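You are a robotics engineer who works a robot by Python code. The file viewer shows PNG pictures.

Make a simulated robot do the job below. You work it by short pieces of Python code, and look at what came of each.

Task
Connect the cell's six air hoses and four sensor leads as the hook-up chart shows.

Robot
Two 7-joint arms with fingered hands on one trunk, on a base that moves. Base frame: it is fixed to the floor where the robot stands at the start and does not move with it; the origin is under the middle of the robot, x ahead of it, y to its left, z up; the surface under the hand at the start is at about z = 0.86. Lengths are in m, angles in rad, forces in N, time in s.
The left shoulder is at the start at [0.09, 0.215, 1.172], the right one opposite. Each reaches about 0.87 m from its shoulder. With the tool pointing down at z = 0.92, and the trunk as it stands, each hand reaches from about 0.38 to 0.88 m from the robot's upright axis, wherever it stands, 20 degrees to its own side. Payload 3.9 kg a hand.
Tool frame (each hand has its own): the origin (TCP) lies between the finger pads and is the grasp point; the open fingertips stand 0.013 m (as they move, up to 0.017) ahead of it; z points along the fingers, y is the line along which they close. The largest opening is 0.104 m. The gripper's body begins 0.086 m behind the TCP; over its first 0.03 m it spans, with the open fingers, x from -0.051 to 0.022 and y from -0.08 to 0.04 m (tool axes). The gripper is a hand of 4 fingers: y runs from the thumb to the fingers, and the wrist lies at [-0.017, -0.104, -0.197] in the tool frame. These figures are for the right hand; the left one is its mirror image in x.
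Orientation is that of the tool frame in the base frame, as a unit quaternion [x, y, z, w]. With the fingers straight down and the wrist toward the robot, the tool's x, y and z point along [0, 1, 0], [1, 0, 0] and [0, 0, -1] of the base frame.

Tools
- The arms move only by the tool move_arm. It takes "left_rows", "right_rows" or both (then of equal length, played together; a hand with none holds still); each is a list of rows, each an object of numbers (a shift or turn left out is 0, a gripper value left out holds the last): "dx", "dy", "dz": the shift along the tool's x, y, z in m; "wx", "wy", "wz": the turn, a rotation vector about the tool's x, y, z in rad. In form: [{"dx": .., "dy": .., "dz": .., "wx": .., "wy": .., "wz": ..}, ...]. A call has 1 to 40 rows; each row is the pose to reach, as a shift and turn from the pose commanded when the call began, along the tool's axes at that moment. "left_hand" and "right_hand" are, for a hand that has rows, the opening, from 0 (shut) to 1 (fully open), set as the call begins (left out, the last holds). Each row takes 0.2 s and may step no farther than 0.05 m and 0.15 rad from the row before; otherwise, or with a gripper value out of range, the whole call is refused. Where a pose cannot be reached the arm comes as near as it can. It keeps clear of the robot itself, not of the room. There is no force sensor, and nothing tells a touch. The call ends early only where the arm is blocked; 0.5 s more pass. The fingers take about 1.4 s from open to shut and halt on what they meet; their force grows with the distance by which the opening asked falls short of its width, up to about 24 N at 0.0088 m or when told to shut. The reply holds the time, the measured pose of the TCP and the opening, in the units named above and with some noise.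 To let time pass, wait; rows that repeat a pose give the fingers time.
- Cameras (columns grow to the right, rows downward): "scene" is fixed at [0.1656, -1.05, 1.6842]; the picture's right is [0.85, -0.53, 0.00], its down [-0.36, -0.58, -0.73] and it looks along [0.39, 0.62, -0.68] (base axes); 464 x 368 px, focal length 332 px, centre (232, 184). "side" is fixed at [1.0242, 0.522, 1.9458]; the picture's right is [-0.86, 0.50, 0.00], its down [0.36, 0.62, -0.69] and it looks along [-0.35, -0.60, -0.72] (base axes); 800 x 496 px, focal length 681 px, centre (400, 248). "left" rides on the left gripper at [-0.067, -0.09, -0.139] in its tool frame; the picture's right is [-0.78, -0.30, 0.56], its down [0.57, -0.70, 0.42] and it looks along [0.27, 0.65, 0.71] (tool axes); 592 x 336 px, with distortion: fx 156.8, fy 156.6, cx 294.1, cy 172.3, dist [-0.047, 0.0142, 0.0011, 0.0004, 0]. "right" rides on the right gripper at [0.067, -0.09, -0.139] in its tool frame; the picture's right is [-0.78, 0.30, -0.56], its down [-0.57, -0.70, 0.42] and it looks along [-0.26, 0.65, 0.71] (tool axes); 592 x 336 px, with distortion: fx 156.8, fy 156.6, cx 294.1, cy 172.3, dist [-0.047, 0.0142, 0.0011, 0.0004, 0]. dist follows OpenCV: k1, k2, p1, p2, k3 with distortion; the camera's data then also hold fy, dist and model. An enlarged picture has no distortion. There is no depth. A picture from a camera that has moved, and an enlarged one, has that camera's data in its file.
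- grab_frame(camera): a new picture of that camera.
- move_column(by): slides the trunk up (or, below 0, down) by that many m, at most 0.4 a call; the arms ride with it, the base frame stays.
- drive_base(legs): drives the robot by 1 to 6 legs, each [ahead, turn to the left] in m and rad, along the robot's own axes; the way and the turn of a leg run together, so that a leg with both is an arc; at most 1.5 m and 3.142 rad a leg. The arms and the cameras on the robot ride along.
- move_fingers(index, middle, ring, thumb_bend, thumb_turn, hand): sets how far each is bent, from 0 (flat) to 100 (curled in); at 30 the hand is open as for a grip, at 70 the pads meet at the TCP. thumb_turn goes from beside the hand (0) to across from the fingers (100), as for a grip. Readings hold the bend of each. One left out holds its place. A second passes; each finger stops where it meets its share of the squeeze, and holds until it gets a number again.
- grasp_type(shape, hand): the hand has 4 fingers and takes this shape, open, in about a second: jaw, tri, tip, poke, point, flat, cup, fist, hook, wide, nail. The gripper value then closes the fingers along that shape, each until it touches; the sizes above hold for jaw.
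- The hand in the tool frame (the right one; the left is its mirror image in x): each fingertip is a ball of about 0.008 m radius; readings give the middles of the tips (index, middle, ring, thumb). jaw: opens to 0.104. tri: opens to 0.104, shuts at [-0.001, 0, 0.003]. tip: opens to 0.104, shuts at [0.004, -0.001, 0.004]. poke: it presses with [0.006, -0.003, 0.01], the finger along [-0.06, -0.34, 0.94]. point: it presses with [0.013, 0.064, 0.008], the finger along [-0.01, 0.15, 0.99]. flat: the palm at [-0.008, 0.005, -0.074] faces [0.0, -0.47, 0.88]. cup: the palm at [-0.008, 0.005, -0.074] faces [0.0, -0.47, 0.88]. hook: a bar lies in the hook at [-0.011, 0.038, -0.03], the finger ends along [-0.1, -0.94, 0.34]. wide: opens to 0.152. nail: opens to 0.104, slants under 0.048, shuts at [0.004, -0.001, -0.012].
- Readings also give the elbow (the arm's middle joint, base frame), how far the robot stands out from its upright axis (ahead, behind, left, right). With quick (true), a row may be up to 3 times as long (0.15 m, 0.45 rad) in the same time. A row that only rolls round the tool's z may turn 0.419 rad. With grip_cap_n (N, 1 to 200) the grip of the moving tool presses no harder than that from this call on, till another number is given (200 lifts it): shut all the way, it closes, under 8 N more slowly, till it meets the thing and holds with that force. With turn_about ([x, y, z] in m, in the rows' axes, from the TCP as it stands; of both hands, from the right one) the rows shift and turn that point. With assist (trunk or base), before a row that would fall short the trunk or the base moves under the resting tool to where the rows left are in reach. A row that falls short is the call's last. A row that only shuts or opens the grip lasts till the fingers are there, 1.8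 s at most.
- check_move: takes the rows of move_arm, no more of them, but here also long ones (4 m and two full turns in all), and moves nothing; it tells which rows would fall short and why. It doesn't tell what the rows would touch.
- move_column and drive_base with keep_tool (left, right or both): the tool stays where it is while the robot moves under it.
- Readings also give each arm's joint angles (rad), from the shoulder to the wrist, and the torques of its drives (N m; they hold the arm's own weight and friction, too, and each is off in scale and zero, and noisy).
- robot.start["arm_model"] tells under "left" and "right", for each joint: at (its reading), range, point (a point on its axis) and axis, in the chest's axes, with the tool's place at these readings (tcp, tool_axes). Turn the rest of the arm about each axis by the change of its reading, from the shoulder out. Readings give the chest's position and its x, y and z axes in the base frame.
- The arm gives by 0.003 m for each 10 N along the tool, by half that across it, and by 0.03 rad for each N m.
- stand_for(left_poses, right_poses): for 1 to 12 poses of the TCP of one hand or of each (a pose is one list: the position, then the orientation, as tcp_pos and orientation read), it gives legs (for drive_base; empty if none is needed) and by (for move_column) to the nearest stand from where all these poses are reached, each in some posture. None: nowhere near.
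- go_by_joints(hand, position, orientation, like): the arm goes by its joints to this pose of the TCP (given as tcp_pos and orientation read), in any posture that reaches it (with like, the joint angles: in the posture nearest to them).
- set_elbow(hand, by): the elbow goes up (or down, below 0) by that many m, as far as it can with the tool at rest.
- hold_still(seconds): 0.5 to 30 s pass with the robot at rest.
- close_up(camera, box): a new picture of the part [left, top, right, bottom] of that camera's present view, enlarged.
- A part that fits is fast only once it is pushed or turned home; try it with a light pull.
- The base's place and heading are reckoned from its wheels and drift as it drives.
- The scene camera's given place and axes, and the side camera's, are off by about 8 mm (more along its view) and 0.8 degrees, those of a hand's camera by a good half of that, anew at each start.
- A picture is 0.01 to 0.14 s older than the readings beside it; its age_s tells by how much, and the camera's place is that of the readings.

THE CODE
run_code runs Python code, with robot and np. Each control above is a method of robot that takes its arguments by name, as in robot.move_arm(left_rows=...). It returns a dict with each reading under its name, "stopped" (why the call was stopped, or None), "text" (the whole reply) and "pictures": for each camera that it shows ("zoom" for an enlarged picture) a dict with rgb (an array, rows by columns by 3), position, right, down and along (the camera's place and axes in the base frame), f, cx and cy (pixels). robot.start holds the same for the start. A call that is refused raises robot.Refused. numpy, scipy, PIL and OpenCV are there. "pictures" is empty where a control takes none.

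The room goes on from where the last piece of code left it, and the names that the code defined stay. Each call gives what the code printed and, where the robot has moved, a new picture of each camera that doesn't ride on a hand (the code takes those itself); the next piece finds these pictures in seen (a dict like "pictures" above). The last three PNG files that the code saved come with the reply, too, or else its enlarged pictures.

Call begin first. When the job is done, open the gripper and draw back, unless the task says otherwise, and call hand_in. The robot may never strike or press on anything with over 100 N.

Request:
begin()

```text
The code runs in /workdir/runs/start0.
clock: 0.0
left_tcp_pos: [0.6149, -0.0116, 1.2247]
left_orientation: [0.707, 0.707, 0.0, 0.0]
left_gripper_width: 0.1035
left_shape: jaw
left_bend: [30.0, 30.0, 30.0, 30.0, 98.0]
left_fingertips: [[-0.012, 0.0588, 0.0024], [0.012, 0.0599, 0.0037], [0.0346, 0.06, -0.0003], [0.0004, -0.0602, 0.0014]]
left_joint angles: [1.84, 0.703, -0.995, 1.166, -1.881, 1.637, -2.33]
left_joint torques: [18.54, 6.5, 8.69, -0.33, 0.27, -0.61, 0.35]
left_elbow: [0.3514, 0.2763, 1.2828]
right_tcp_pos: [0.3804, -0.4724, 1.1871]
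right_orientation: [0.707, 0.707, 0.001, 0.0]
right_gripper_width: 0.1037
right_shape: jaw
right_bend: [30.0, 30.0, 30.0, 30.0, 98.0]
right_fingertips: [[0.0115, 0.0586, 0.002], [-0.0112, 0.0599, 0.0045], [-0.0352, 0.0588, -0.0001], [0.0003, -0.0599, 0.0014]]
right_joint angles: [0.094, 1.232, 0.922, 2.135, 1.48, -2.011, 0.33]
right_joint torques: [4.91, 13.47, 2.8, 0.4, -0.26, 0.61, 0.07]
right_elbow: [0.1047, -0.5023, 1.0751]
trunk travel left (down, up): [-0.6, 0.34]
robot x, y, heading: [-0.0006, 0.0008, 0.005]
stands out: [0.693, 0.235, 0.352, 0.571]
chest position: [0.0013, -0.0001, 1.1469]
chest axes: [[1.0, 0.0, -0.0002], [0.0, 1.0, 0.0001], [0.0002, -0.0001, 1.0]]
at 0 s; pictures: scene, side
```

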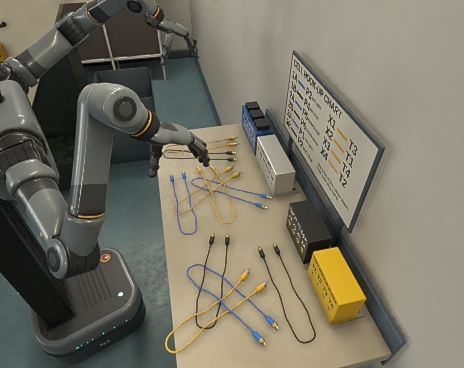

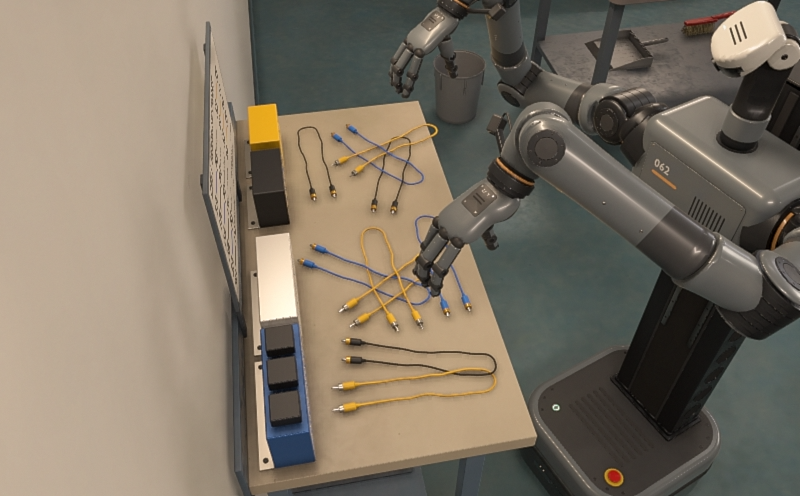

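```python
import numpy as np, cv2
from PIL import Image
print(robot.start.keys())
print(robot.start['arm_model'])
for k,v in robot.start['pictures'].items():
    print(k,{a:b for a,b in v.items() if a!='rgb'})
r=robot.close_up(camera='scene',box=[275,45,395,235])
Image.fromarray(r['pictures']['zoom']['rgb']).save('a.png')
print(r['text'])
r=robot.grab_frame(camera='left'); Image.fromarray(r['pictures']['left']['rgb']).save('b.png')
r=robot.grab_frame(camera='right'); Image.fromarray(r['pictures']['right']['rgb']).save('c.png')
print({a:b for a,b in r['pictures']['right'].items() if a!='rgb'})
```

```text
dict_keys(['stopped', 'text', 'clock', 'left_tcp_pos', 'left_orientation', 'left_gripper_width', 'left_shape', 'left_bend', 'left_fingertips', 'left_joint angles', 'left_joint torques', 'left_elbow', 'right_tcp_pos', 'right_orientation', 'right_gripper_width', 'right_shape', 'right_bend', 'right_fingertips', 'right_joint angles', 'right_joint torques', 'right_elbow', 'trunk travel left (down, up)', 'robot x, y, heading', 'stands out', 'chest position', 'chest axes', 'pictures', 'arm_model'])
{'left': {'at': [1.83905, 0.70407, -0.99449, 1.16588, -1.88216, 1.63764, -2.32932], 'range': [[-1.15192, 2.96706], [-0.40143, 2.56563], [-2.56563, 2.56563], [0.03491, 2.51327], [-2.86234, 2.86234], [-2.00713, 2.00713], [-3.00197, 3.00197]], 'point': [[0.0698, 0.1537, 0.0001], [0.0896, 0.2155, 0.0249], [0.1665, 0.2419, 0.0552], [0.3511, 0.276, 0.1365], [0.4288, 0.2161, 0.1927], [0.5111, 0.006, 0.2739], [0.5441, 0.006, 0.23]], 'axis': [[0.0001, -0.9554, -0.2954], [-0.2652, -0.2848, 0.9212], [-0.8865, -0.3036, -0.3491], [0.429, -0.2567, -0.8661], [-0.5086, 0.7238, -0.4664], [0.5792, 0.6884, 0.4366], [-0.6016, -0.0004, 0.7988]], 'slides': [False, False, False, False, False, False, False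], 'tcp': [0.6155, -0.0107, 0.0774], 'tool_axes': [[-0.0008, 1.0, -0.0001], [1.0, 0.0008, -0.0002], [-0.0002, -0.0001, -1.0]]}, 'right': {'at': [0.09407, 1.2322, 0.92171, 2.13489, 1.47969, -2.0101, 0.33039], 'range': [[-1.15192, 2.96706], [-0.40143, 2.56563], [-2.56563, 2.56563], [0.03491, 2.51327], [-2.86234, 2.86234], [-2.00713, 2.00713], [-3.00197, 3.00197]], 'point': [[0.0698, -0.1534, 0.0001], [0.0717, -0.2229, 0.0002], [0.0766, -0.3046, -0.0284], [0.1041, -0.5028, -0.0712], [0.1608, -0.4984, 0.0266], [0.2758, -0.4886, 0.2367], [0.3089, -0.4886, 0.1928]], 'axis': [[-0.0001, -0.9553, 0.2957], [-0.9956, -0.0278, -0.0899], [0.056, -0.9425, -0.3295], [-0.8388, -0.2234, 0.4965], [0.4277, 0.2938, 0.8548], [0.2591, -0.9459, 0.1955], [0.6019, -0.0002, -0.7986]], 'slides': [False, False, False, False, False, False, False], 'tcp': [0.3803, -0.4718, 0.0402], 'tool_axes': [[0.0, 1.0, -0.0002], [1.0, 0.0, 0.0001], [0.0001, -0.0002, -1.0]]}}
scene {'position': array([ 0.1656, -1.05  ,  1.6842]), 'right': array([ 0.8499, -0.527 ,  0.    ]), 'down': array([-0.3591, -0.5792, -0.7318]), 'along': array([ 0.3857,  0.622 , -0.6815]), 'f': 332.2, 'cx': 232.0, 'cy': 184.0, 'age_s': 0.097}
right {'position': array([ 0.2905, -0.4047,  1.328 ]), 'right': array([ 0.2954, -0.7753,  0.5583]), 'down': array([-0.7017, -0.5727, -0.4239]), 'along': array([ 0.6484, -0.2665, -0.7132]), 'f': 156.8, 'cx': 294.1, 'cy': 172.3, 'fy': 156.6, 'dist': array([-0.047 ,  0.0142,  0.0011,  0.0004,  0.    ]), 'model': 'radial', 'age_s': 0.038}
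left {'position': array([ 0.526 , -0.078 ,  1.3641]), 'right': array([-0.296 , -0.7757, -0.5575]), 'down': array([-0.7008,  0.573 , -0.4251]), 'along': array([ 0.6491,  0.2649, -0.7131]), 'f': 156.8, 'cx': 294.1, 'cy': 172.3, 'fy': 156.6, 'dist': array([-0.047 ,  0.0142,  0.0011,  0.0004,  0.    ]), 'model': 'radial', 'age_s': 0.017}
side {'position': array([1.0242, 0.522 , 1.9458]), 'right': array([-0.8636,  0.5042,  0.    ]), 'down': array([ 0.3649,  0.6249, -0.6902]), 'along': array([-0.348 , -0.596 , -0.7236]), 'f': 681.4, 'cx': 400.0, 'cy': 248.0, 'age_s': 0.104}
1.94 times; it has an f, cx and cy of its own
{'position': array([ 0.2905, -0.4047,  1.328 ]), 'right': array([ 0.2954, -0.7753,  0.5583]), 'down': array([-0.7017, -0.5727, -0.4239]), 'along': array([ 0.6484, -0.2665, -0.7132]), 'f': 156.8, 'cx': 294.1, 'cy': 172.3, 'fy': 156.6, 'dist': array([-0.047 ,  0.0142,  0.0011,  0.0004,  0.    ]), 'model': 'radial', 'age_s': 0.038}
at 0 s; pictures: a.png, b.png, c.png
```

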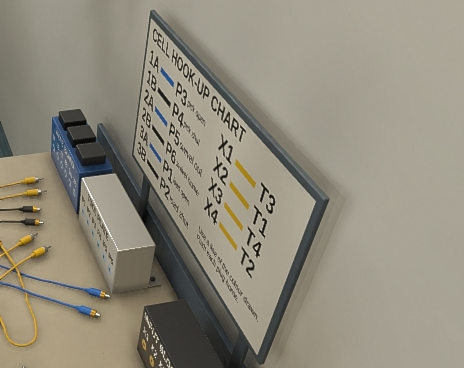

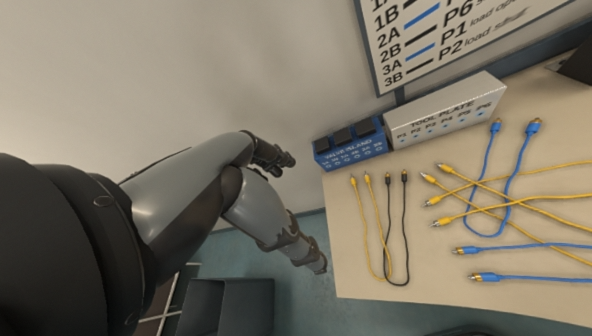

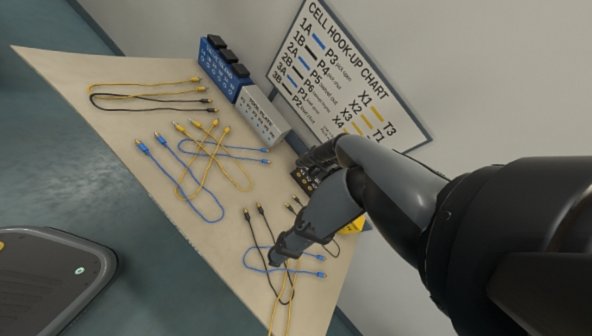

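```python
def save(r,name,cam=None):
    p=r['pictures']; p=p[cam] if cam else list(p.values())[0]
    Image.fromarray(p['rgb']).save(name); return p
r=robot.close_up(camera='right',box=[260,0,440,170]); save(r,'a.png'); print(r['text'], r['pictures']['zoom']['rgb'].shape)
r=robot.close_up(camera='left',box=[305,60,515,185]); save(r,'b.png')
r=robot.close_up(camera='scene',box=[270,190,380,330]); save(r,'c.png')
```

```text
1.88 times; it has an f, cx and cy of its own (335, 592, 3)
at 0 s; pictures: a.png, b.png, c.png
```

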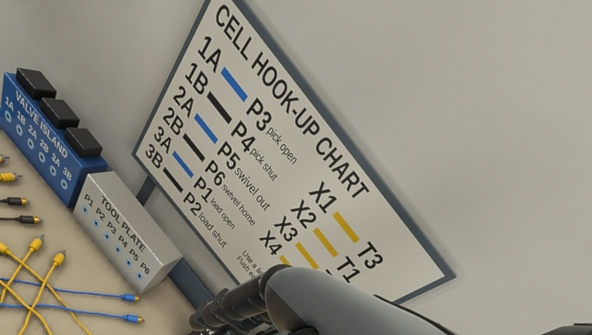

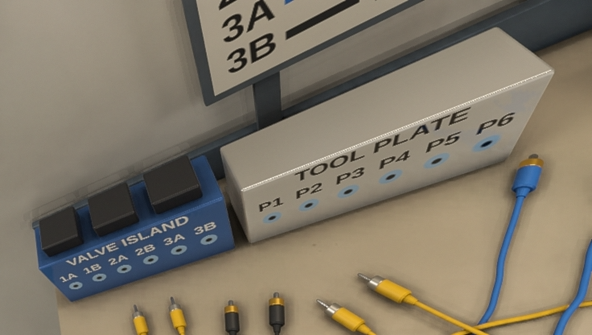

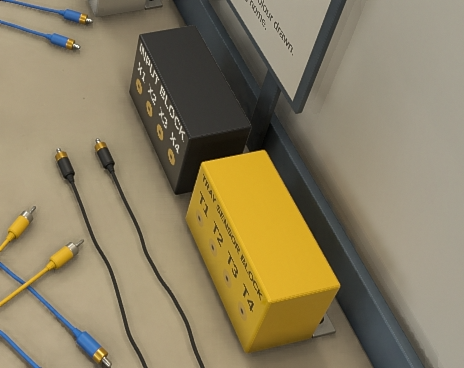

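```python
import time
from scipy.spatial.transform import Rotation as Rot
np.set_printoptions(precision=4,suppress=True,linewidth=160)
def ray(p,u,v):
    if p.get('dist') is not None:
        K=np.array([[p['f'],0,p['cx']],[0,p['fy'],p['cy']],[0,0,1]])
        xy=cv2.undistortPointsIter(np.array([[[u,v]]],float),K,np.array(p['dist']),None,None,(3,100,1e-9))[0,0]
    else: xy=np.array([(u-p['cx'])/p['f'],(v-p['cy'])/p['f']])
    d=p['right']*xy[0]+p['down']*xy[1]+p['along']
    return np.array(p['position']),d/np.linalg.norm(d)
def onz(p,u,v,z):
    o,d=ray(p,u,v); return o+d*(z-o[2])/d[2]
def proj(p,X):
    X=np.atleast_2d(X)-p['position']
    c=np.stack([X@p['right'],X@p['down'],X@p['along']],1)
    x=c[:,0]/c[:,2];y=c[:,1]/c[:,2]
    if p.get('dist') is not None:
        k1,k2,p1,p2,k3=p['dist'];r2=x*x+y*y;s=1+k1*r2+k2*r2**2+k3*r2**3
        x,y=x*s+2*p1*x*y+p2*(r2+2*x*x),y*s+p1*(r2+2*y*y)+2*p2*x*y
    return np.stack([x*p['f']+p['cx'],y*p.get('fy',p['f'])+p['cy']],1)
def tri(rays):
    A=np.zeros((3,3));b=np.zeros(3)
    for o,d in rays:
        M=np.eye(3)-np.outer(d,d);A+=M;b+=M@o
    X=np.linalg.solve(A,b)
    return X,[float(np.linalg.norm(np.cross(X-o,d))) for o,d in rays]
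P0=robot.start['pictures']
for n,(u,v) in dict(tc1=(418,101),tc2=(535,437),tc3=(250,487)).items(): print(n,onz(P0['side'],u,v,0.86))
print(tri([ray(P0['side'],449,316),ray(P0['scene'],184,172)]))
print(tri([ray(P0['side'],313,200),ray(P0['scene'],259,246)]))
print(tri([ray(P0['side'],276,104),ray(P0['scene'],333,306)]))
r=robot.close_up(camera='side',box=[270,205,500,350]); pa=save(r,'a.png'); print(r['text'],{a:b for a,b in pa.items() if a!='rgb'})
r=robot.close_up(camera='side',box=[240,95,450,230]); pb=save(r,'b.png')
r=robot.close_up(camera='side',box=[240,310,510,480]); pc=save(r,'c.png')
```

```text
tc1 [ 0.1749 -0.8336  0.86  ]
tc2 [0.5283 0.139  0.86  ]
tc3 [ 0.9906 -0.0265  0.86  ]
(array([ 0.5124, -0.1542,  0.8665]), [0.003017913276697512, 0.0030179132766975643])
(array([ 0.5799, -0.5888,  0.865 ]), [0.027589836946336092, 0.02758983694633614])
(array([ 0.5627, -0.8645,  0.9631]), [0.008548284809238594, 0.008548284809238482])
3.42 times; it has an f, cx and cy of its own {'position': array([1.0242, 0.522 , 1.9458]), 'right': array([-0.8636,  0.5042,  0.    ]), 'down': array([ 0.3649,  0.6249, -0.6902]), 'along': array([-0.348 , -0.596 , -0.7236]), 'f': 2330.8, 'cx': 451.3, 'cy': 147.1, 'age_s': 0.104}
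at 0 s; pictures: a.png, b.png, c.png
```

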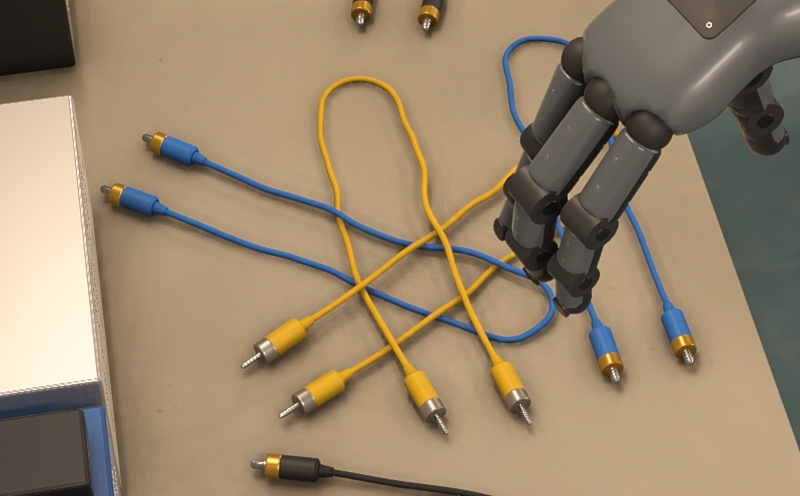

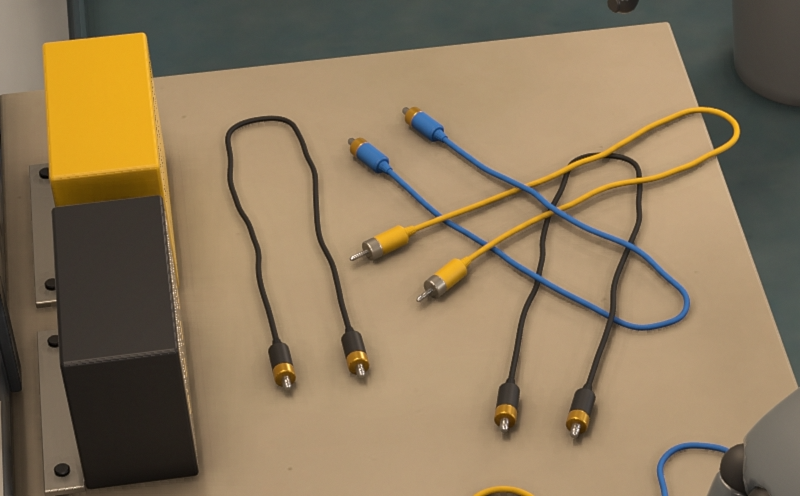

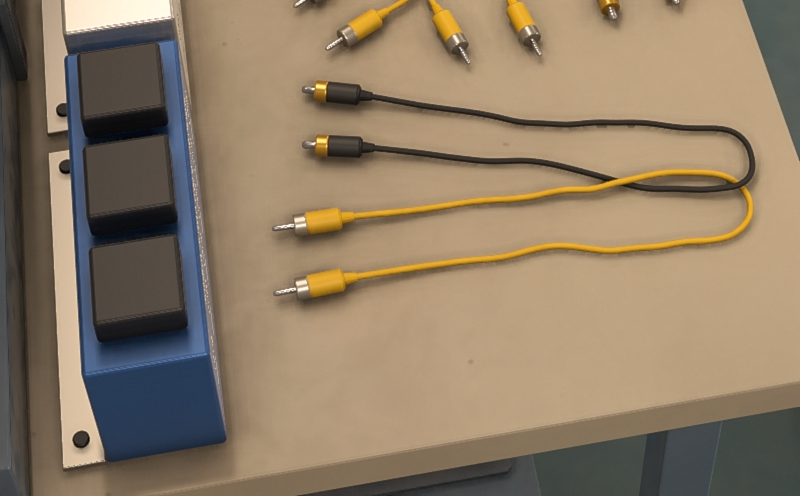

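```python
print(robot.grab_frame(camera='left').keys())
S=[robot.hold_still(seconds=0.5) for i in range(8)]
for h in ('left','right'):
    a=np.array([s[h+'_tcp_pos'] for s in S]);print(a.mean(0),a.std(0))
    a=np.array([s[h+'_orientation'] for s in S]);print(a.mean(0),a.std(0))
print(S[-1]['right_tcp_pos'],S[-1]['right_orientation'])
Z=dict(dx=0,dy=0,dz=0)
for shape in ('tip','tri','nail'):
    r=robot.grasp_type(shape=shape,hand='right')
    for o in (0.6,0.35,0.25,0.14,0.0):
        r=robot.move_arm(right_rows=[Z],right_hand=o)
        print(shape,o,r['right_gripper_width'],r['right_bend'],r['right_fingertips'],r['clock'])
        if o==0.14:
            p=robot.close_up(camera='right',box=[220,110,400,280]); save(p,shape+'.png')
```

```text
dict_keys(['stopped', 'text', 'taken', 'pictures'])
[ 0.6149 -0.0116  1.2247] [0. 0. 0.]
[0.707 0.707 0.    0.   ] [0. 0. 0. 0.]
[ 0.3804 -0.4724  1.1871] [0. 0. 0.]
[0.707 0.707 0.001 0.   ] [0. 0. 0. 0.]
[0.3804, -0.4724, 1.1871] [0.707, 0.707, 0.001, 0.0]
tip 0.6 0.0626 [48.0, 93.0, 95.0, 44.0, 99.0] [[0.0099, 0.0368, 0.0044], [-0.0114, -0.003, -0.0459], [-0.0305, -0.0072, -0.054], [0.0002, -0.0393, 0.0035]] 6.2
tip 0.35 0.0369 [57.0, 93.0, 95.0, 56.0, 100.0] [[0.0081, 0.0246, 0.0037], [-0.0114, -0.003, -0.0459], [-0.0305, -0.0072, -0.054], [0.0002, -0.0285, 0.0028]] 7.4
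tip 0.25 0.025 [62.0, 93.0, 95.0, 60.0, 100.0] [[0.0076, 0.0177, 0.0044], [-0.0112, -0.0045, -0.046], [-0.0305, -0.0072, -0.054], [-0.0005, -0.021, 0.0018]] 8.4
tip 0.14 0.0126 [64.0, 93.0, 95.0, 65.0, 100.0] [[0.0086, 0.0135, 0.0043], [-0.0112, -0.0045, -0.046], [-0.0305, -0.0072, -0.054], [0.0003, -0.016, 0.0029]] 9.8
tip 0.0 0.0004 [71.0, 94.0, 97.0, 70.0, 100.0] [[0.0069, 0.0021, 0.0042], [-0.0114, -0.0045, -0.0483], [-0.0298, -0.0072, -0.056], [-0.002, -0.0045, 0.0027]] 10.9
tri 0.6 0.0639 [46.0, 46.0, 95.0, 45.0, 99.0] [[0.0101, 0.0396, 0.004], [-0.01, 0.0389, 0.0042], [-0.03, -0.0079, -0.055], [0.0001, -0.0413, 0.0038]] 13.5
tri 0.35 0.0367 [56.0, 56.0, 95.0, 56.0, 100.0] [[0.0084, 0.0262, 0.0036], [-0.0107, 0.0257, 0.0049], [-0.03, -0.0079, -0.055], [-0.0003, -0.0281, 0.0032]] 14.8
tri 0.25 0.0226 [60.0, 60.0, 95.0, 62.0, 100.0] [[0.0094, 0.021, 0.0042], [-0.0112, 0.0206, 0.004], [-0.0294, -0.0068, -0.055], [-0.0004, -0.0205, 0.0031]] 16.1
tri 0.14 0.0133 [66.0, 66.0, 96.0, 65.0, 100.0] [[0.0082, 0.0138, 0.0044], [-0.0113, 0.0139, 0.0026], [-0.0294, -0.0068, -0.055], [-0.0002, -0.0145, 0.0031]] 17.2
tri 0.0 0.0 [70.0, 72.0, 97.0, 70.0, 100.0] [[0.0067, 0.0049, 0.0038], [-0.0116, 0.0029, 0.0024], [-0.0301, -0.007, -0.0551], [0.0, -0.0045, 0.002]] 18.3
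nail 0.6 0.0649 [55.0, 95.0, 97.0, 46.0, 100.0] [[0.0096, 0.0304, -0.0011], [-0.0109, -0.0035, -0.0489], [-0.03, -0.0068, -0.0567], [0.0004, -0.0336, -0.0027]] 20.6
nail 0.35 0.0335 [71.0, 94.0, 96.0, 48.0, 100.0] [[0.0088, 0.0198, -0.0127], [-0.0109, -0.004, -0.0479], [-0.0298, -0.0066, -0.0555], [0.0015, -0.0234, -0.0141]] 21.6
nail 0.25 0.0252 [71.0, 93.0, 95.0, 50.0, 100.0] [[0.0097, 0.0193, -0.0119], [-0.0115, -0.0023, -0.0458], [-0.0302, -0.0072, -0.054], [0.0, -0.0214, -0.0124]] 22.8
nail 0.14 0.0138 [73.0, 93.0, 95.0, 50.0, 100.0] [[0.0079, 0.0142, -0.012], [-0.0115, -0.0023, -0.0458], [-0.0302, -0.0072, -0.054], [0.0014, -0.0157, -0.0129]] 24.1
nail 0.0 0.0001 [76.0, 93.0, 95.0, 55.0, 100.0] [[0.0063, 0.004, -0.0124], [-0.0115, -0.0023, -0.0458], [-0.0302, -0.0072, -0.054], [0.0001, -0.007, -0.013]] 25.1
at 25 s; pictures: scene, side, tip.png, tri.png, nail.png
```

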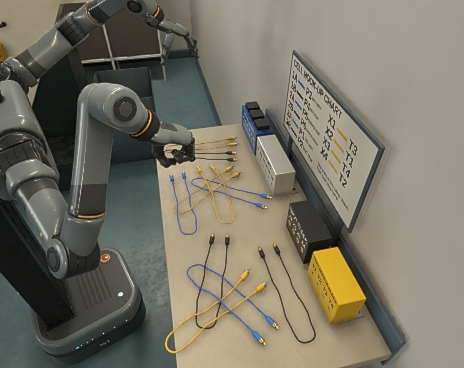

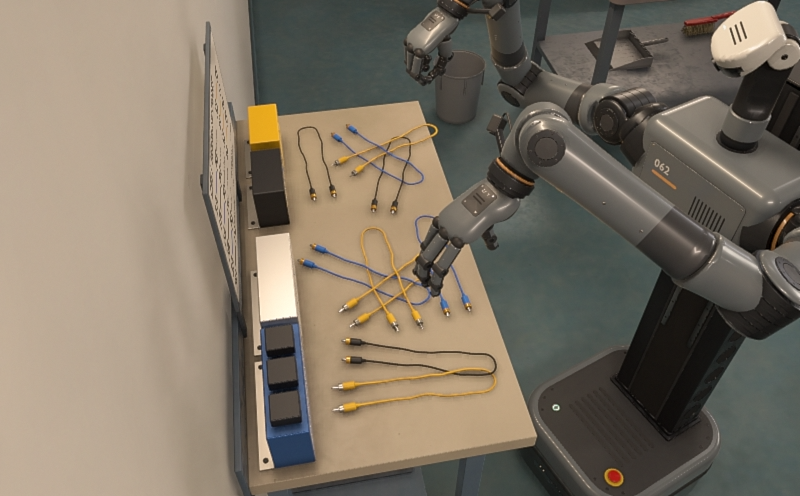

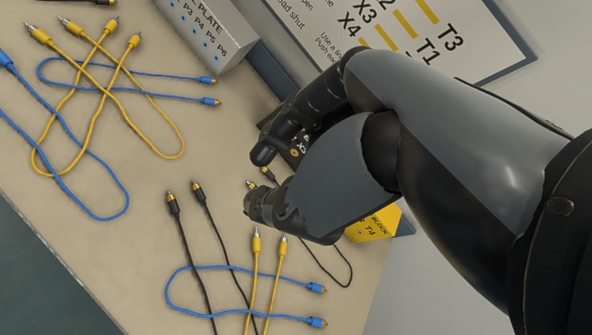

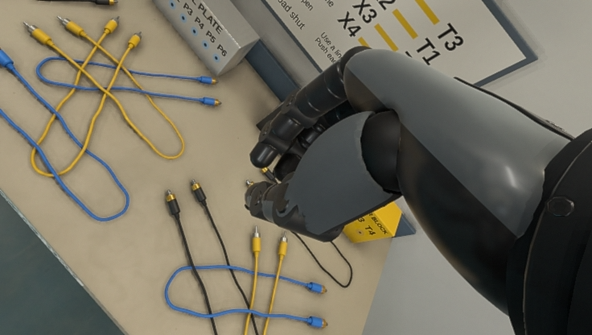

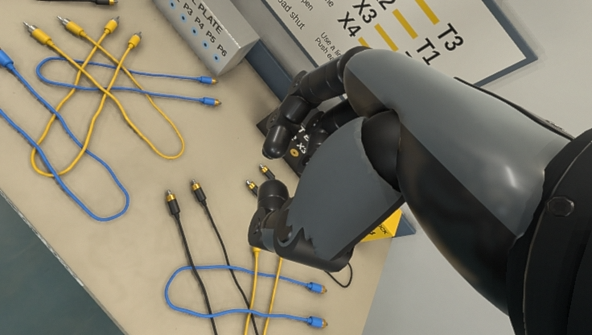

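```python
lib=r'''
import numpy as np, cv2, time
from PIL import Image, ImageDraw
from scipy.spatial.transform import Rotation as Rot
from scipy.optimize import least_squares
AM=robot.start['arm_model']
def fk(h,q,full=False):
    m=AM[h];R=np.eye(3);t=np.zeros(3);pts=[]
    for i in range(7):
        p=np.array(m['point'][i]);a=np.array(m['axis'][i]);a=a/np.linalg.norm(a)
        pts.append(R@p+t)
        Ri=Rot.from_rotvec(a*(q[i]-m['at'][i])).as_matrix()
        t=t+R@(p-Ri@p);R=R@Ri
    T=np.array(m['tool_axes']).T
    if full: return R@np.array(m['tcp'])+t,R@T,pts
    return R@np.array(m['tcp'])+t,R@T
def ik(h,p,R,q0,w=0.003):
    rg=np.array(AM[h]['range']);mid=rg.mean(1);half=(rg[:,1]-rg[:,0])/2
    def f(q):
        a,B=fk(h,q)
        return np.r_[a-p,0.2*Rot.from_matrix(B@R.T).as_rotvec(),w*((q-mid)/half)**3]
    s=least_squares(f,np.clip(q0,rg[:,0]+1e-3,rg[:,1]-1e-3),bounds=(rg[:,0],rg[:,1]),max_nfev=60)
    return s.x,np.linalg.norm(s.fun[:6]),np.min(np.minimum(s.x-rg[:,0],rg[:,1]-s.x))
def Rz(a): return Rot.from_euler('z',a,degrees=True).as_matrix()
def Rtool(h,head,tilt,roll=0):
    # plug heading (deg, base frame); tilt: fingers lean toward the plug nose; roll about the plug axis
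    f=np.array([1.,0,0]);t=np.radians(tilt)
    z=np.array([np.sin(t),0,-np.cos(t)]);x=np.array([np.cos(t),0,np.sin(t)])
    if h=='left': x=-x
    R=np.stack([x,np.cross(z,x),z],1)
    return Rz(head)@Rot.from_euler('x',roll,degrees=True).as_matrix()@R
ST={}
def upd(r):
    if 'left_tcp_pos' in r: ST.update({k:v for k,v in r.items() if k!='pictures'})
    if r.get('stopped'): print('STOPPED:',r['stopped'])
    return r
def pose(h): return np.array(ST[h+'_tcp_pos']),Rot.from_quat(ST[h+'_orientation']).as_matrix()
def rows_for(h,wps,step=0.03,astep=0.12):
    p0,R0=pose(h);rows=[];pp,RR=p0,R0
    for p,R in wps:
        p=np.array(p,float)
        if R is None:R=RR
        rv=Rot.from_matrix(RR.T@R).as_rotvec()
        n=int(max(1,np.ceil(np.linalg.norm(p-pp)/step-1e-6),np.ceil(np.linalg.norm(rv)/astep)))
        for i in range(1,n+1):
            pi=pp+(p-pp)*i/n;Ri=RR@Rot.from_rotvec(rv*i/n).as_matrix()
            d=R0.T@(pi-p0);w=Rot.from_matrix(R0.T@Ri).as_rotvec()
            rows.append(dict(dx=float(d[0]),dy=float(d[1]),dz=float(d[2]),wx=float(w[0]),wy=float(w[1]),wz=float(w[2])))
        pp,RR=p,R
    return rows
def go(h,p,R=None,step=0.03,astep=0.12,v=True,**kw):
    if R is None: R=pose(h)[1]
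    for k in range(6):
        rows=rows_for(h,[(p,R)],step,astep)
        r=upd(robot.move_arm(**{h+'_rows':rows[:40]},**kw))
        if len(rows)<=40 or r['stopped']: break
    a,B=pose(h);e=np.linalg.norm(a-p);ea=np.linalg.norm(Rot.from_matrix(B.T@R).as_rotvec())
    if v or e>0.004 or ea>0.03: print(h,'at',a,'err %.4f %.3f'%(e,ea),'q',np.round(ST[h+'_joint angles'],2))
    return r
def rel(h,d,step=0.02,**kw):
    p,R=pose(h);d=np.array(d,float);n=int(max(1,np.ceil(np.linalg.norm(d)/step-1e-6)));t=R.T@d
    rows=[dict(dx=float(t[0]*i/n),dy=float(t[1]*i/n),dz=float(t[2]*i/n)) for i in range(1,n+1)]
    return upd(robot.move_arm(**{h+'_rows':rows},**kw))
def grip(h,o,**kw): return upd(robot.move_arm(**{h+'_rows':[dict(dx=0.)],h+'_hand':o},**kw))
def chk(h,p,R):
    r=robot.check_move(**{h+'_rows':rows_for(h,[(p,R)],0.05,0.15)[:40]});return r['text']
'''
open('lib.py','w').write(lib);exec(lib)
upd(robot.grasp_type(shape='tri',hand='right'))
TH=-20
UV=Rz(TH)
s=P0['side']
for n,(pp,u,v) in dict(valveL=(pc,226,441),valveLb=(pc,105,459),toolR=(pa,75,97),inpL=(pb,198,475),inpLb=(pb,85,487),y1=(pc,325,284),bk=(pc,345,93),bk3=(pb,282,358)).items():
    X=onz(pp,u,v,0.86);print(n,X,UV.T@X)
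for h in ('left','right'):
    a,B=fk(h,ST[h+'_joint angles']);print(a+ST['chest position'],pose(h)[0])
# posture study in the chest frame (robot square to the table)
rng=np.random.default_rng(0)
for tilt in (10,30,45):
  for (x,y) in ((0.65,0.1),(0.65,-0.15),(0.65,-0.4),(0.75,-0.15)):
    best=None
    for k in range(4):
        rg=np.array(AM['right']['range']);q0=np.array(AM['right']['at']) if k==0 else rg.mean(1)+rng.normal(size=7)*0.7
        q,e,m=ik('right',np.array([x,y,-0.27]),Rtool('right',0,tilt),q0)
        if e<0.003 and (best is None or m>best[2]):best=(q,e,m)
    print(tilt,x,y,None if best is None else (np.round(best[0],2),round(best[2],2),fk('right',best[0],True)[2][3]))
```

```text
valveL [ 0.8779 -0.0132  0.86  ] [0.8295 0.2878 0.86  ]
valveLb [ 0.943  -0.0384  0.86  ] [0.8993 0.2864 0.86  ]
toolR [ 0.6927 -0.5363  0.86  ] [ 0.8343 -0.2671  0.86  ]
inpL [ 0.6807 -0.5631  0.86  ] [ 0.8323 -0.2963  0.86  ]
inpLb [ 0.7453 -0.5885  0.86  ] [ 0.9016 -0.2981  0.86  ]
y1 [ 0.7808 -0.076   0.86  ] [0.7597 0.1957 0.86  ]
bk [ 0.703  -0.1973  0.86  ] [0.7281 0.0551 0.86  ]
bk3 [ 0.5892 -0.6355  0.86  ] [ 0.7711 -0.3957  0.86  ]
[ 0.6163 -0.0117  1.2244] [ 0.6149 -0.0116  1.2247]
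[ 0.3814 -0.4719  1.187 ] [ 0.3804 -0.4724  1.1871]
10 0.65 0.1 None
10 0.65 -0.15 (array([ 1.52,  0.66, -1.67,  1.48,  1.25, -1.71,  2.77]), np.float64(0.23), array([ 0.3707, -0.2937,  0.0232]))
10 0.65 -0.4 (array([ 1.2 ,  1.17, -1.44,  1.57,  0.97, -1.55,  2.39]), np.float64(0.46), array([ 0.2857, -0.4328,  0.0022]))
10 0.75 -0.15 (array([ 1.45,  0.19, -1.55,  0.52,  1.12, -1.58,  2.3 ]), np.float64(0.42), array([ 0.3724, -0.1683, -0.032 ]))
30 0.65 0.1 (array([ 1.66, -0.23, -1.65,  0.31, -2.  ,  1.6 , -0.51]), np.float64(0.17), array([ 0.3242, -0.047 , -0.0119]))
30 0.65 -0.15 (array([ 0.55, -0.07, -0.36,  1.4 , -0.67, -1.78,  2.08]), np.float64(0.23), array([ 0.2432, -0.1742, -0.2331]))
30 0.65 -0.4 (array([ 0.43,  0.16,  0.08,  1.55, -0.52, -1.49,  1.68]), np.float64(0.51), array([ 0.2237, -0.2581, -0.2473]))
30 0.75 -0.15 (array([ 0.92,  0.01, -0.4 ,  0.88, -0.39, -1.61,  2.24]), np.float64(0.4), array([ 0.3205, -0.1747, -0.1579]))
45 0.65 0.1 (array([ 1.7 , -0.16, -1.82,  0.58, -2.02,  1.57, -0.15]), np.float64(0.24), array([ 0.335 , -0.0612, -0.0011]))
45 0.65 -0.15 (array([ 0.41, -0.03, -0.45,  1.5 , -0.78, -1.6 ,  2.28]), np.float64(0.38), array([ 0.2094, -0.1925, -0.2558]))
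45 0.65 -0.4 (array([ 0.26,  0.2 , -0.  ,  1.66, -0.54, -1.27,  1.93]), np.float64(0.6), array([ 0.1775, -0.2757, -0.266 ]))
45 0.75 -0.15 (array([ 0.76,  0.06, -0.49,  1.05, -0.52, -1.49,  2.45]), np.float64(0.47), array([ 0.2939, -0.1979, -0.1942]))
at 26 s; pictures: scene, side
```

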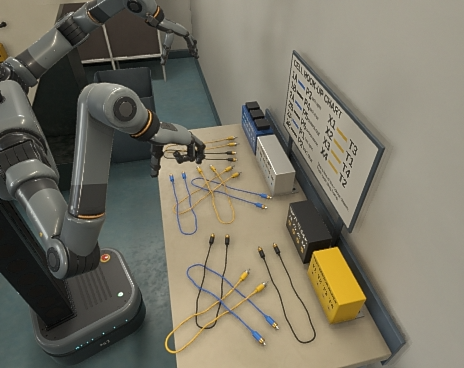

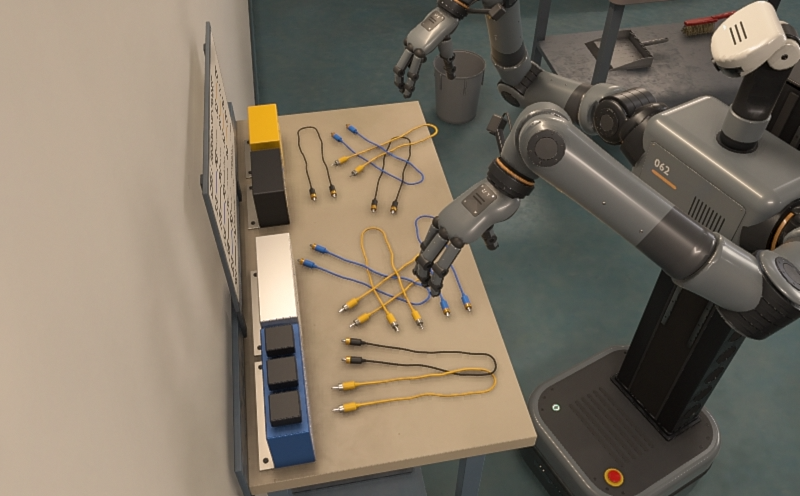

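```python
t0=time.time()
def best_ik(h,p,R,seeds):
    out=[]
    for q0 in seeds:
        q,e,m=ik(h,p,R,np.array(q0))
        out.append((m if e<0.003 else -e*10,q))
    return out
seeds=[[1.2,1.17,-1.44,1.57,0.97,-1.55,2.39],[0.43,0.16,0.08,1.55,-0.52,-1.49,1.68],[0.9,1.2,-0.3,1.5,0.3,-1.6,1.0]]
for phi,ub in ((0,0.08),(20,0.05),(20,0.1),(45,0.05),(70,0.08)):
    line=''
    for dv in (0.1,0.0,-0.1,-0.2,-0.3,-0.4,-0.5,-0.6):
        p=Rz(-phi)@np.array([0.81-ub,dv,0.9-1.10])
        o=best_ik('right',p,Rtool('right',-phi,20),seeds[:2])
        line+=' %5.2f'%max(a for a,b in o)
    print(phi,ub,line)
print(time.time()-t0)
for n,(u,v) in dict(b1=(530,410),b2=(617,352),b3=(718,440),b4=(650,495)).items(): print(n,onz(P0['side'],u,v,0.25))
for n,(u,v) in dict(b1=(143,300),b2=(112,247),b3=(45,345),c1=(155,162),c2=(100,165)).items(): print(n,onz(P0['scene'],u,v,0.25),onz(P0['scene'],u,v,0.0))
r=robot.close_up(camera='scene',box=[0,0,250,200]); save(r,'a.png')
```

```text
0 0.08  -0.37  0.32  0.31  0.37  0.41  0.49  0.61  0.71
20 0.05   0.27  0.23  0.29  0.35  0.43  0.58  0.70  0.84
20 0.1   0.09  0.10  0.18  0.28  0.38  0.54  0.72  0.86
45 0.05   0.27  0.29  0.35  0.49  0.70  0.67  0.68  0.72
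70 0.08   0.45  0.55  0.72  0.69  0.65  0.58  0.60  0.36
21.282784700393677
b1 [ 0.2104 -0.149   0.25  ]
b2 [-0.1364 -0.1737  0.25  ]
b3 [-0.1731  0.181   0.25  ]
b4 [0.0968 0.2007 0.25  ]
b1 [ 0.2155 -0.1914  0.25  ] [ 0.2242 -0.0418  0.    ]
b2 [0.1841 0.1783 0.25  ] [0.1873 0.3924 0.    ]
b3 [-0.2036 -0.167   0.25  ] [-0.268  -0.0131  0.    ]
c1 [0.647  0.7228 0.25  ] [0.7309 1.0319 0.    ]
c2 [0.3193 0.8884 0.25  ] [0.346  1.2263 0.    ]
at 28 s; pictures: a.png
```

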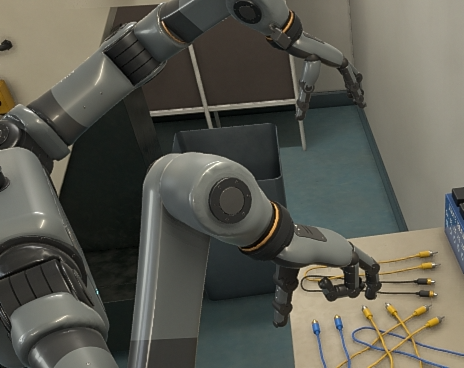

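```python
upd(robot.hold_still(seconds=0.5))
p,R=pose('left')
go('left',[0.50,0.25,1.25],Rz(100)@R)
r=robot.grab_frame(camera='left'); pl=save(r,'a.png')
print({a:b for a,b in pl.items() if a!='rgb'})
```

```text
left at [0.4996 0.2507 1.2529] err 0.0030 0.000 q [ 2.64  1.02 -2.35  1.34 -1.17  2.01 -1.12]
{'position': array([0.5812, 0.1751, 1.3907]), 'right': array([ 0.8157, -0.1586, -0.5563]), 'down': array([-0.4418, -0.7917, -0.422 ]), 'along': array([-0.3735,  0.59  , -0.7159]), 'f': 156.8, 'cx': 294.1, 'cy': 172.3, 'fy': 156.6, 'dist': array([-0.047 ,  0.0142,  0.0011,  0.0004,  0.    ]), 'model': 'radial', 'age_s': 0.035}
at 34 s; pictures: scene, side, a.png
```

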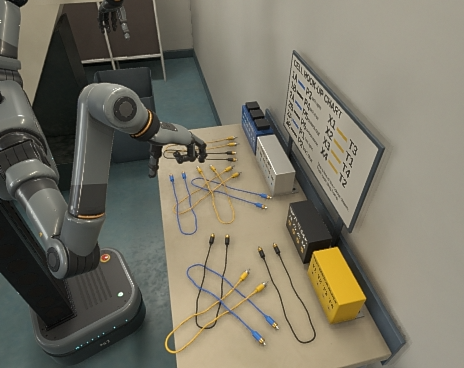

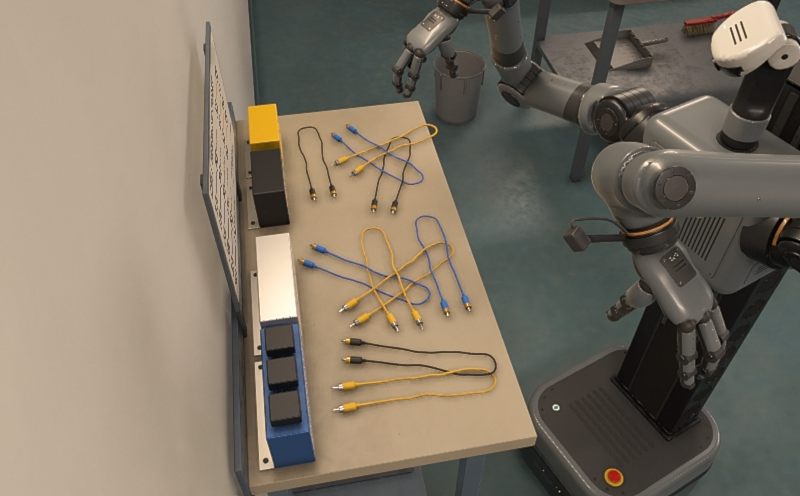

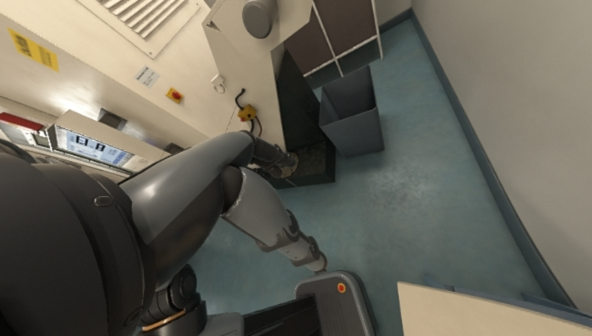

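```python
for n,(u,v) in dict(mach=(335,182),mach2=(280,188),bin1=(340,157),bin2=(385,150)).items(): X=onz(pl,u,v,0);print(n,X,UV.T@X)
print('yellow switch',onz(pl,247,113,1.0),onz(pl,247,113,0.8))
print('table corner',onz(pl,398,283,0.86))
def topmap(pics,u0=0.42,u1=0.92,v0=-0.76,v1=0.34,res=0.001,z=0.865,grid=True):
    us=np.arange(u1,u0,-res);vs=np.arange(v1,v0,-res)
    U,V=np.meshgrid(us,vs,indexing='ij')
    X=np.stack([U.ravel(),V.ravel(),np.full(U.size,z)],1)@UV.T
    out=np.zeros(U.shape+(3,),np.uint8)
    for p in pics:
        uv=proj(p,X).astype(np.float32).reshape(U.shape+(2,))
        im=cv2.remap(p['rgb'],uv[...,0]-0.5,uv[...,1]-0.5,cv2.INTER_CUBIC)
        H,W=p['rgb'].shape[:2]
        m=(uv[...,0]>1)&(uv[...,0]<W-1)&(uv[...,1]>1)&(uv[...,1]<H-1)&(((X-p['position'])@p['along']).reshape(U.shape)>0)
        out[m]=im[m]
    im=Image.fromarray(out);d=ImageDraw.Draw(im)
    if grid:
        for u in np.arange(0.4,1.0,0.05):
            y=(u1-u)/res;d.line([0,y,8,y],fill='red');d.text((10,y-5),'%.2f'%u,fill='red')
        for v in np.arange(-0.8,0.4,0.05):
            x=(v1-v)/res;d.line([x,0,x,8],fill='red');d.text((x-12,10),'%.2f'%v,fill='red')
    return im
def sidepics():
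    return [robot.close_up(camera='side',box=b)['pictures']['zoom'] for b in ([235,90,495,250],[235,215,515,385],[235,320,545,495])]
topmap(sidepics()).save('a.png')
```

```text
mach [0.2874 0.9575 0.    ] [-0.0575  0.9981  0.    ]
mach2 [-0.3835  1.2058  0.    ] [-0.7728  1.002   0.    ]
bin1 [0.4313 1.2059 0.    ] [-0.0071  1.2807  0.    ]
bin2 [0.8228 1.041  0.    ] [0.4172 1.2596 0.    ]
yellow switch [0.1224 1.1307 1.    ] [-0.1124  1.6199  0.8   ]
table corner [0.529  0.1393 0.86  ]
at 36 s; pictures: a.png
```

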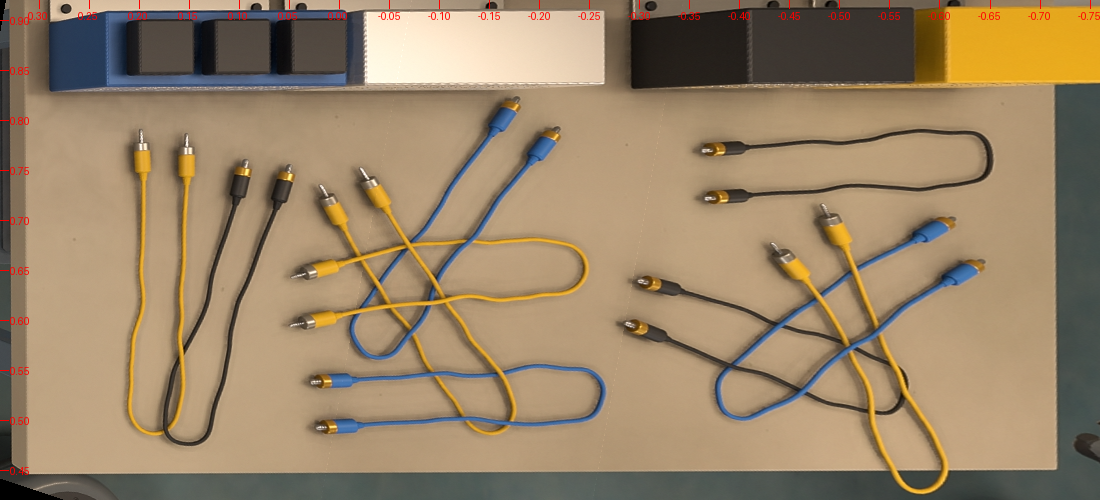

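```python
lib2=r'''
_M={h:(np.array(AM[h]['point']),np.array([np.array(a)/np.linalg.norm(a) for a in AM[h]['axis']]),np.array(AM[h]['at']),np.array(AM[h]['tcp']),np.array(AM[h]['tool_axes']).T,np.array(AM[h]['range'])) for h in AM}
def _rod(a,t):
    K=np.array([[0,-a[2],a[1]],[a[2],0,-a[0]],[-a[1],a[0],0]]);return np.eye(3)+np.sin(t)*K+(1-np.cos(t))*K@K
def fkj(h,q):
    P,A,at,tcp,T,rg=_M[h];R=np.eye(3);t=np.zeros(3);pts=np.zeros((7,3));ax=np.zeros((7,3))
    for i in range(7):
        pts[i]=R@P[i]+t;ax[i]=R@A[i];Ri=_rod(A[i],q[i]-at[i]);t=t+R@(P[i]-Ri@P[i]);R=R@Ri
    e=R@tcp+t
    return e,R@T,np.r_[np.cross(ax,e-pts).T,ax.T],pts
def ikf(h,p,R,q0,n=40):
    rg=_M[h][5];mid=rg.mean(1);half=(rg[:,1]-rg[:,0])/2;q=np.array(q0,float);W=np.array([1,1,1,.25,.25,.25])
    for it in range(n):
        e,B,J,pts=fkj(h,q);err=np.r_[p-e,cv2.Rodrigues(R@B.T)[0].ravel()]*W;J=J*W[:,None]
        Ji=J.T@np.linalg.inv(J@J.T+1e-4*np.eye(6))
        g=-0.25*((q-mid)/half)**7*(it<n-5)
        dq=Ji@err+(np.eye(7)-Ji@J)@g
        dq*=min(1,0.4/(np.abs(dq).max()+1e-9));q=np.clip(q+dq,rg[:,0],rg[:,1])
    return q,np.linalg.norm(err),np.min(np.minimum(q-rg[:,0],rg[:,1]-q)),pts
'''
open('lib2.py','w').write(lib2);exec(lib2)
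t0=time.time()
sA=[1.2,1.17,-1.44,1.57,0.97,-1.55,2.39];sB=[0.43,0.5,0.08,1.55,-0.52,-1.49,1.68]
for phi,ub in ((20,0.1),(45,0.08),(70,0.08),(90,0.08)):
  print('phi',phi,'ub',ub,' dv = .2 .1 0 ... -.7')
  for (u,head,tilt) in ((0.81,0,15),(0.7,-50,10),(0.65,90,10),(0.52,90,10),(0.55,0,10)):
    line=''
    for dv in np.arange(0.2,-0.71,-0.1):
        p=Rz(-phi)@np.array([u-ub,dv,(0.9 if u>0.8 else 0.87)-1.147])
        o=[ikf('right',p,Rtool('right',head-phi,tilt),s) for s in (sA,sB)]
        line+=' %5.2f'%max((m if e<0.002 else -1) for q,e,m,_ in o)
    print('  ',u,'%4d'%head,line)
print(time.time()-t0)
```

```text
phi 20 ub 0.1  dv = .2 .1 0 ... -.7
   0.81    0  -1.00  0.17  0.16  0.21  0.30  0.41  0.55  0.72  0.89  0.33
   0.7  -50  -1.00 -1.00 -1.00 -1.00  0.01  0.18  0.37  0.36  0.37 -1.00
   0.65   90   0.60  0.36  0.29  0.16  0.15  0.27  0.44  0.68  0.72 -1.00
   0.52   90   0.31  0.26  0.02 -1.00 -1.00 -1.00  0.11  0.42  0.55  0.62
   0.55    0  -1.00 -1.00 -1.00 -1.00  0.06  0.15  0.24  0.26  0.36  0.53
phi 45 ub 0.08  dv = .2 .1 0 ... -.7
   0.81    0   0.20  0.25  0.27  0.36  0.41  0.38  0.38  0.48  0.72 -1.00
   0.7  -50  -1.00  0.16  0.19  0.26  0.39  0.42  0.42  0.37  0.60 -1.00
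   0.65   90   0.32  0.22  0.06  0.03  0.08  0.25  0.52  0.54  0.51 -1.00
   0.52   90   0.27 -1.00 -1.00 -1.00 -1.00 -1.00  0.24  0.44  0.40 -1.00
   0.55    0  -1.00 -1.00 -1.00  0.00  0.05  0.07  0.19  0.34  0.48  0.64
phi 70 ub 0.08  dv = .2 .1 0 ... -.7
   0.81    0   0.37  0.44  0.46  0.45  0.37  0.32  0.43  0.63 -1.00 -1.00
   0.7  -50   0.16  0.26  0.34  0.40  0.42  0.39  0.39  0.26 -1.00 -1.00
   0.65   90   0.16 -1.00 -1.00 -1.00  0.16  0.42  0.47  0.32 -1.00 -1.00
   0.52   90  -1.00 -1.00 -1.00 -1.00 -1.00  0.18  0.36  0.27  0.02 -1.00
   0.55    0  -1.00 -1.00 -1.00 -1.00 -1.00  0.10  0.27  0.42  0.45  0.27
phi 90 ub 0.08  dv = .2 .1 0 ... -.7
   0.81    0   0.44  0.46  0.43  0.34  0.28  0.40  0.45  0.18 -1.00 -1.00
   0.7  -50   0.23  0.31  0.36  0.36  0.29  0.19  0.17  0.12 -1.00 -1.00
   0.65   90   0.04 -1.00 -1.00  0.14  0.38  0.43  0.32 -1.00 -1.00 -1.00
   0.52   90  -1.00 -1.00 -1.00 -1.00  0.00  0.05  0.20  0.02 -1.00 -1.00
   0.55    0  -1.00 -1.00  0.04  0.03  0.12  0.20  0.22  0.34  0.19 -1.00
13.50841999053955
at 36 s; pictures: none, as the robot has not moved
```

```python
for phi,ub,cz in ((20,0.12,1.30),(45,0.10,1.30),(45,0.12,1.38),(65,0.10,1.33)):
  print('phi',phi,'ub',ub,'chest',cz,' dv = .2 .1 0 ... -.7')
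  for (u,head,tilt) in ((0.81,0,15),(0.7,-50,10),(0.65,90,10),(0.52,90,10),(0.55,0,10)):
    line=''
    for dv in np.arange(0.2,-0.71,-0.1):
        p=Rz(-phi)@np.array([u-ub,dv,(0.9 if u>0.8 else 0.87)-cz])
        o=[ikf('right',p,Rtool('right',head-phi,tilt),s) for s in (sA,)]
        line+=' %5.2f'%max((m if e<0.002 else -1) for q,e,m,_ in o)
    print('  ',u,'%4d'%head,line)
```

```text
phi 20 ub 0.12 chest 1.3  dv = .2 .1 0 ... -.7
   0.81    0  -1.00  0.29  0.16  0.18  0.29  0.40  0.44  0.55  0.77 -1.00
   0.7  -50  -1.00 -1.00 -1.00 -1.00 -1.00 -1.00 -1.00  0.03  0.32 -1.00
   0.65   90   0.75  0.62  0.45  0.39  0.46  0.55 -1.00  0.52  0.78 -1.00
   0.52   90   0.47  0.39  0.22  0.15  0.22 -1.00 -1.00 -1.00 -1.00 -1.00
   0.55    0  -1.00 -1.00  0.05  0.06  0.03  0.22 -1.00 -1.00 -1.00  0.09
phi 45 ub 0.1 chest 1.3  dv = .2 .1 0 ... -.7
   0.81    0   0.18  0.08  0.13  0.11  0.03  0.05  0.13  0.30  0.85 -1.00
   0.7  -50  -1.00 -1.00 -1.00 -1.00 -1.00 -1.00 -1.00  0.15  0.55 -1.00
   0.65   90   0.55  0.37  0.31  0.11 -1.00 -1.00 -1.00 -1.00 -1.00 -1.00
   0.52   90   0.38  0.19  0.09  0.10 -1.00 -1.00 -1.00 -1.00 -1.00 -1.00
   0.55    0  -1.00 -1.00 -1.00 -1.00 -1.00 -1.00 -1.00 -1.00 -1.00 -1.00
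phi 45 ub 0.12 chest 1.38  dv = .2 .1 0 ... -.7
   0.81    0   0.11  0.22  0.21  0.30  0.27  0.14  0.13  0.26  0.53 -1.00
   0.7  -50  -1.00 -1.00 -1.00 -1.00 -1.00 -1.00 -1.00  0.13 -1.00 -1.00
   0.65   90   0.78  0.60  0.54  0.38  0.18 -1.00 -1.00 -1.00 -1.00 -1.00
   0.52   90   0.55  0.46  0.37  0.29 -1.00 -1.00 -1.00 -1.00 -1.00 -1.00
   0.55    0   0.07  0.11  0.20  0.28  0.38  0.17 -1.00 -1.00  0.12  0.16
phi 65 ub 0.1 chest 1.33  dv = .2 .1 0 ... -.7
   0.81    0   0.09  0.03 -1.00 -1.00 -1.00 -1.00 -1.00  0.55 -1.00 -1.00
   0.7  -50  -1.00 -1.00 -1.00 -1.00 -1.00 -1.00  0.17  0.47 -1.00 -1.00
   0.65   90   0.45  0.24 -1.00 -1.00 -1.00 -1.00 -1.00 -1.00 -1.00 -1.00
   0.52   90   0.30  0.19  0.07 -1.00 -1.00 -1.00 -1.00 -1.00 -1.00 -1.00
   0.55    0  -1.00 -1.00 -1.00 -1.00 -1.00 -1.00 -1.00 -1.00 -1.00 -1.00
at 36 s; pictures: none, as the robot has not moved
```

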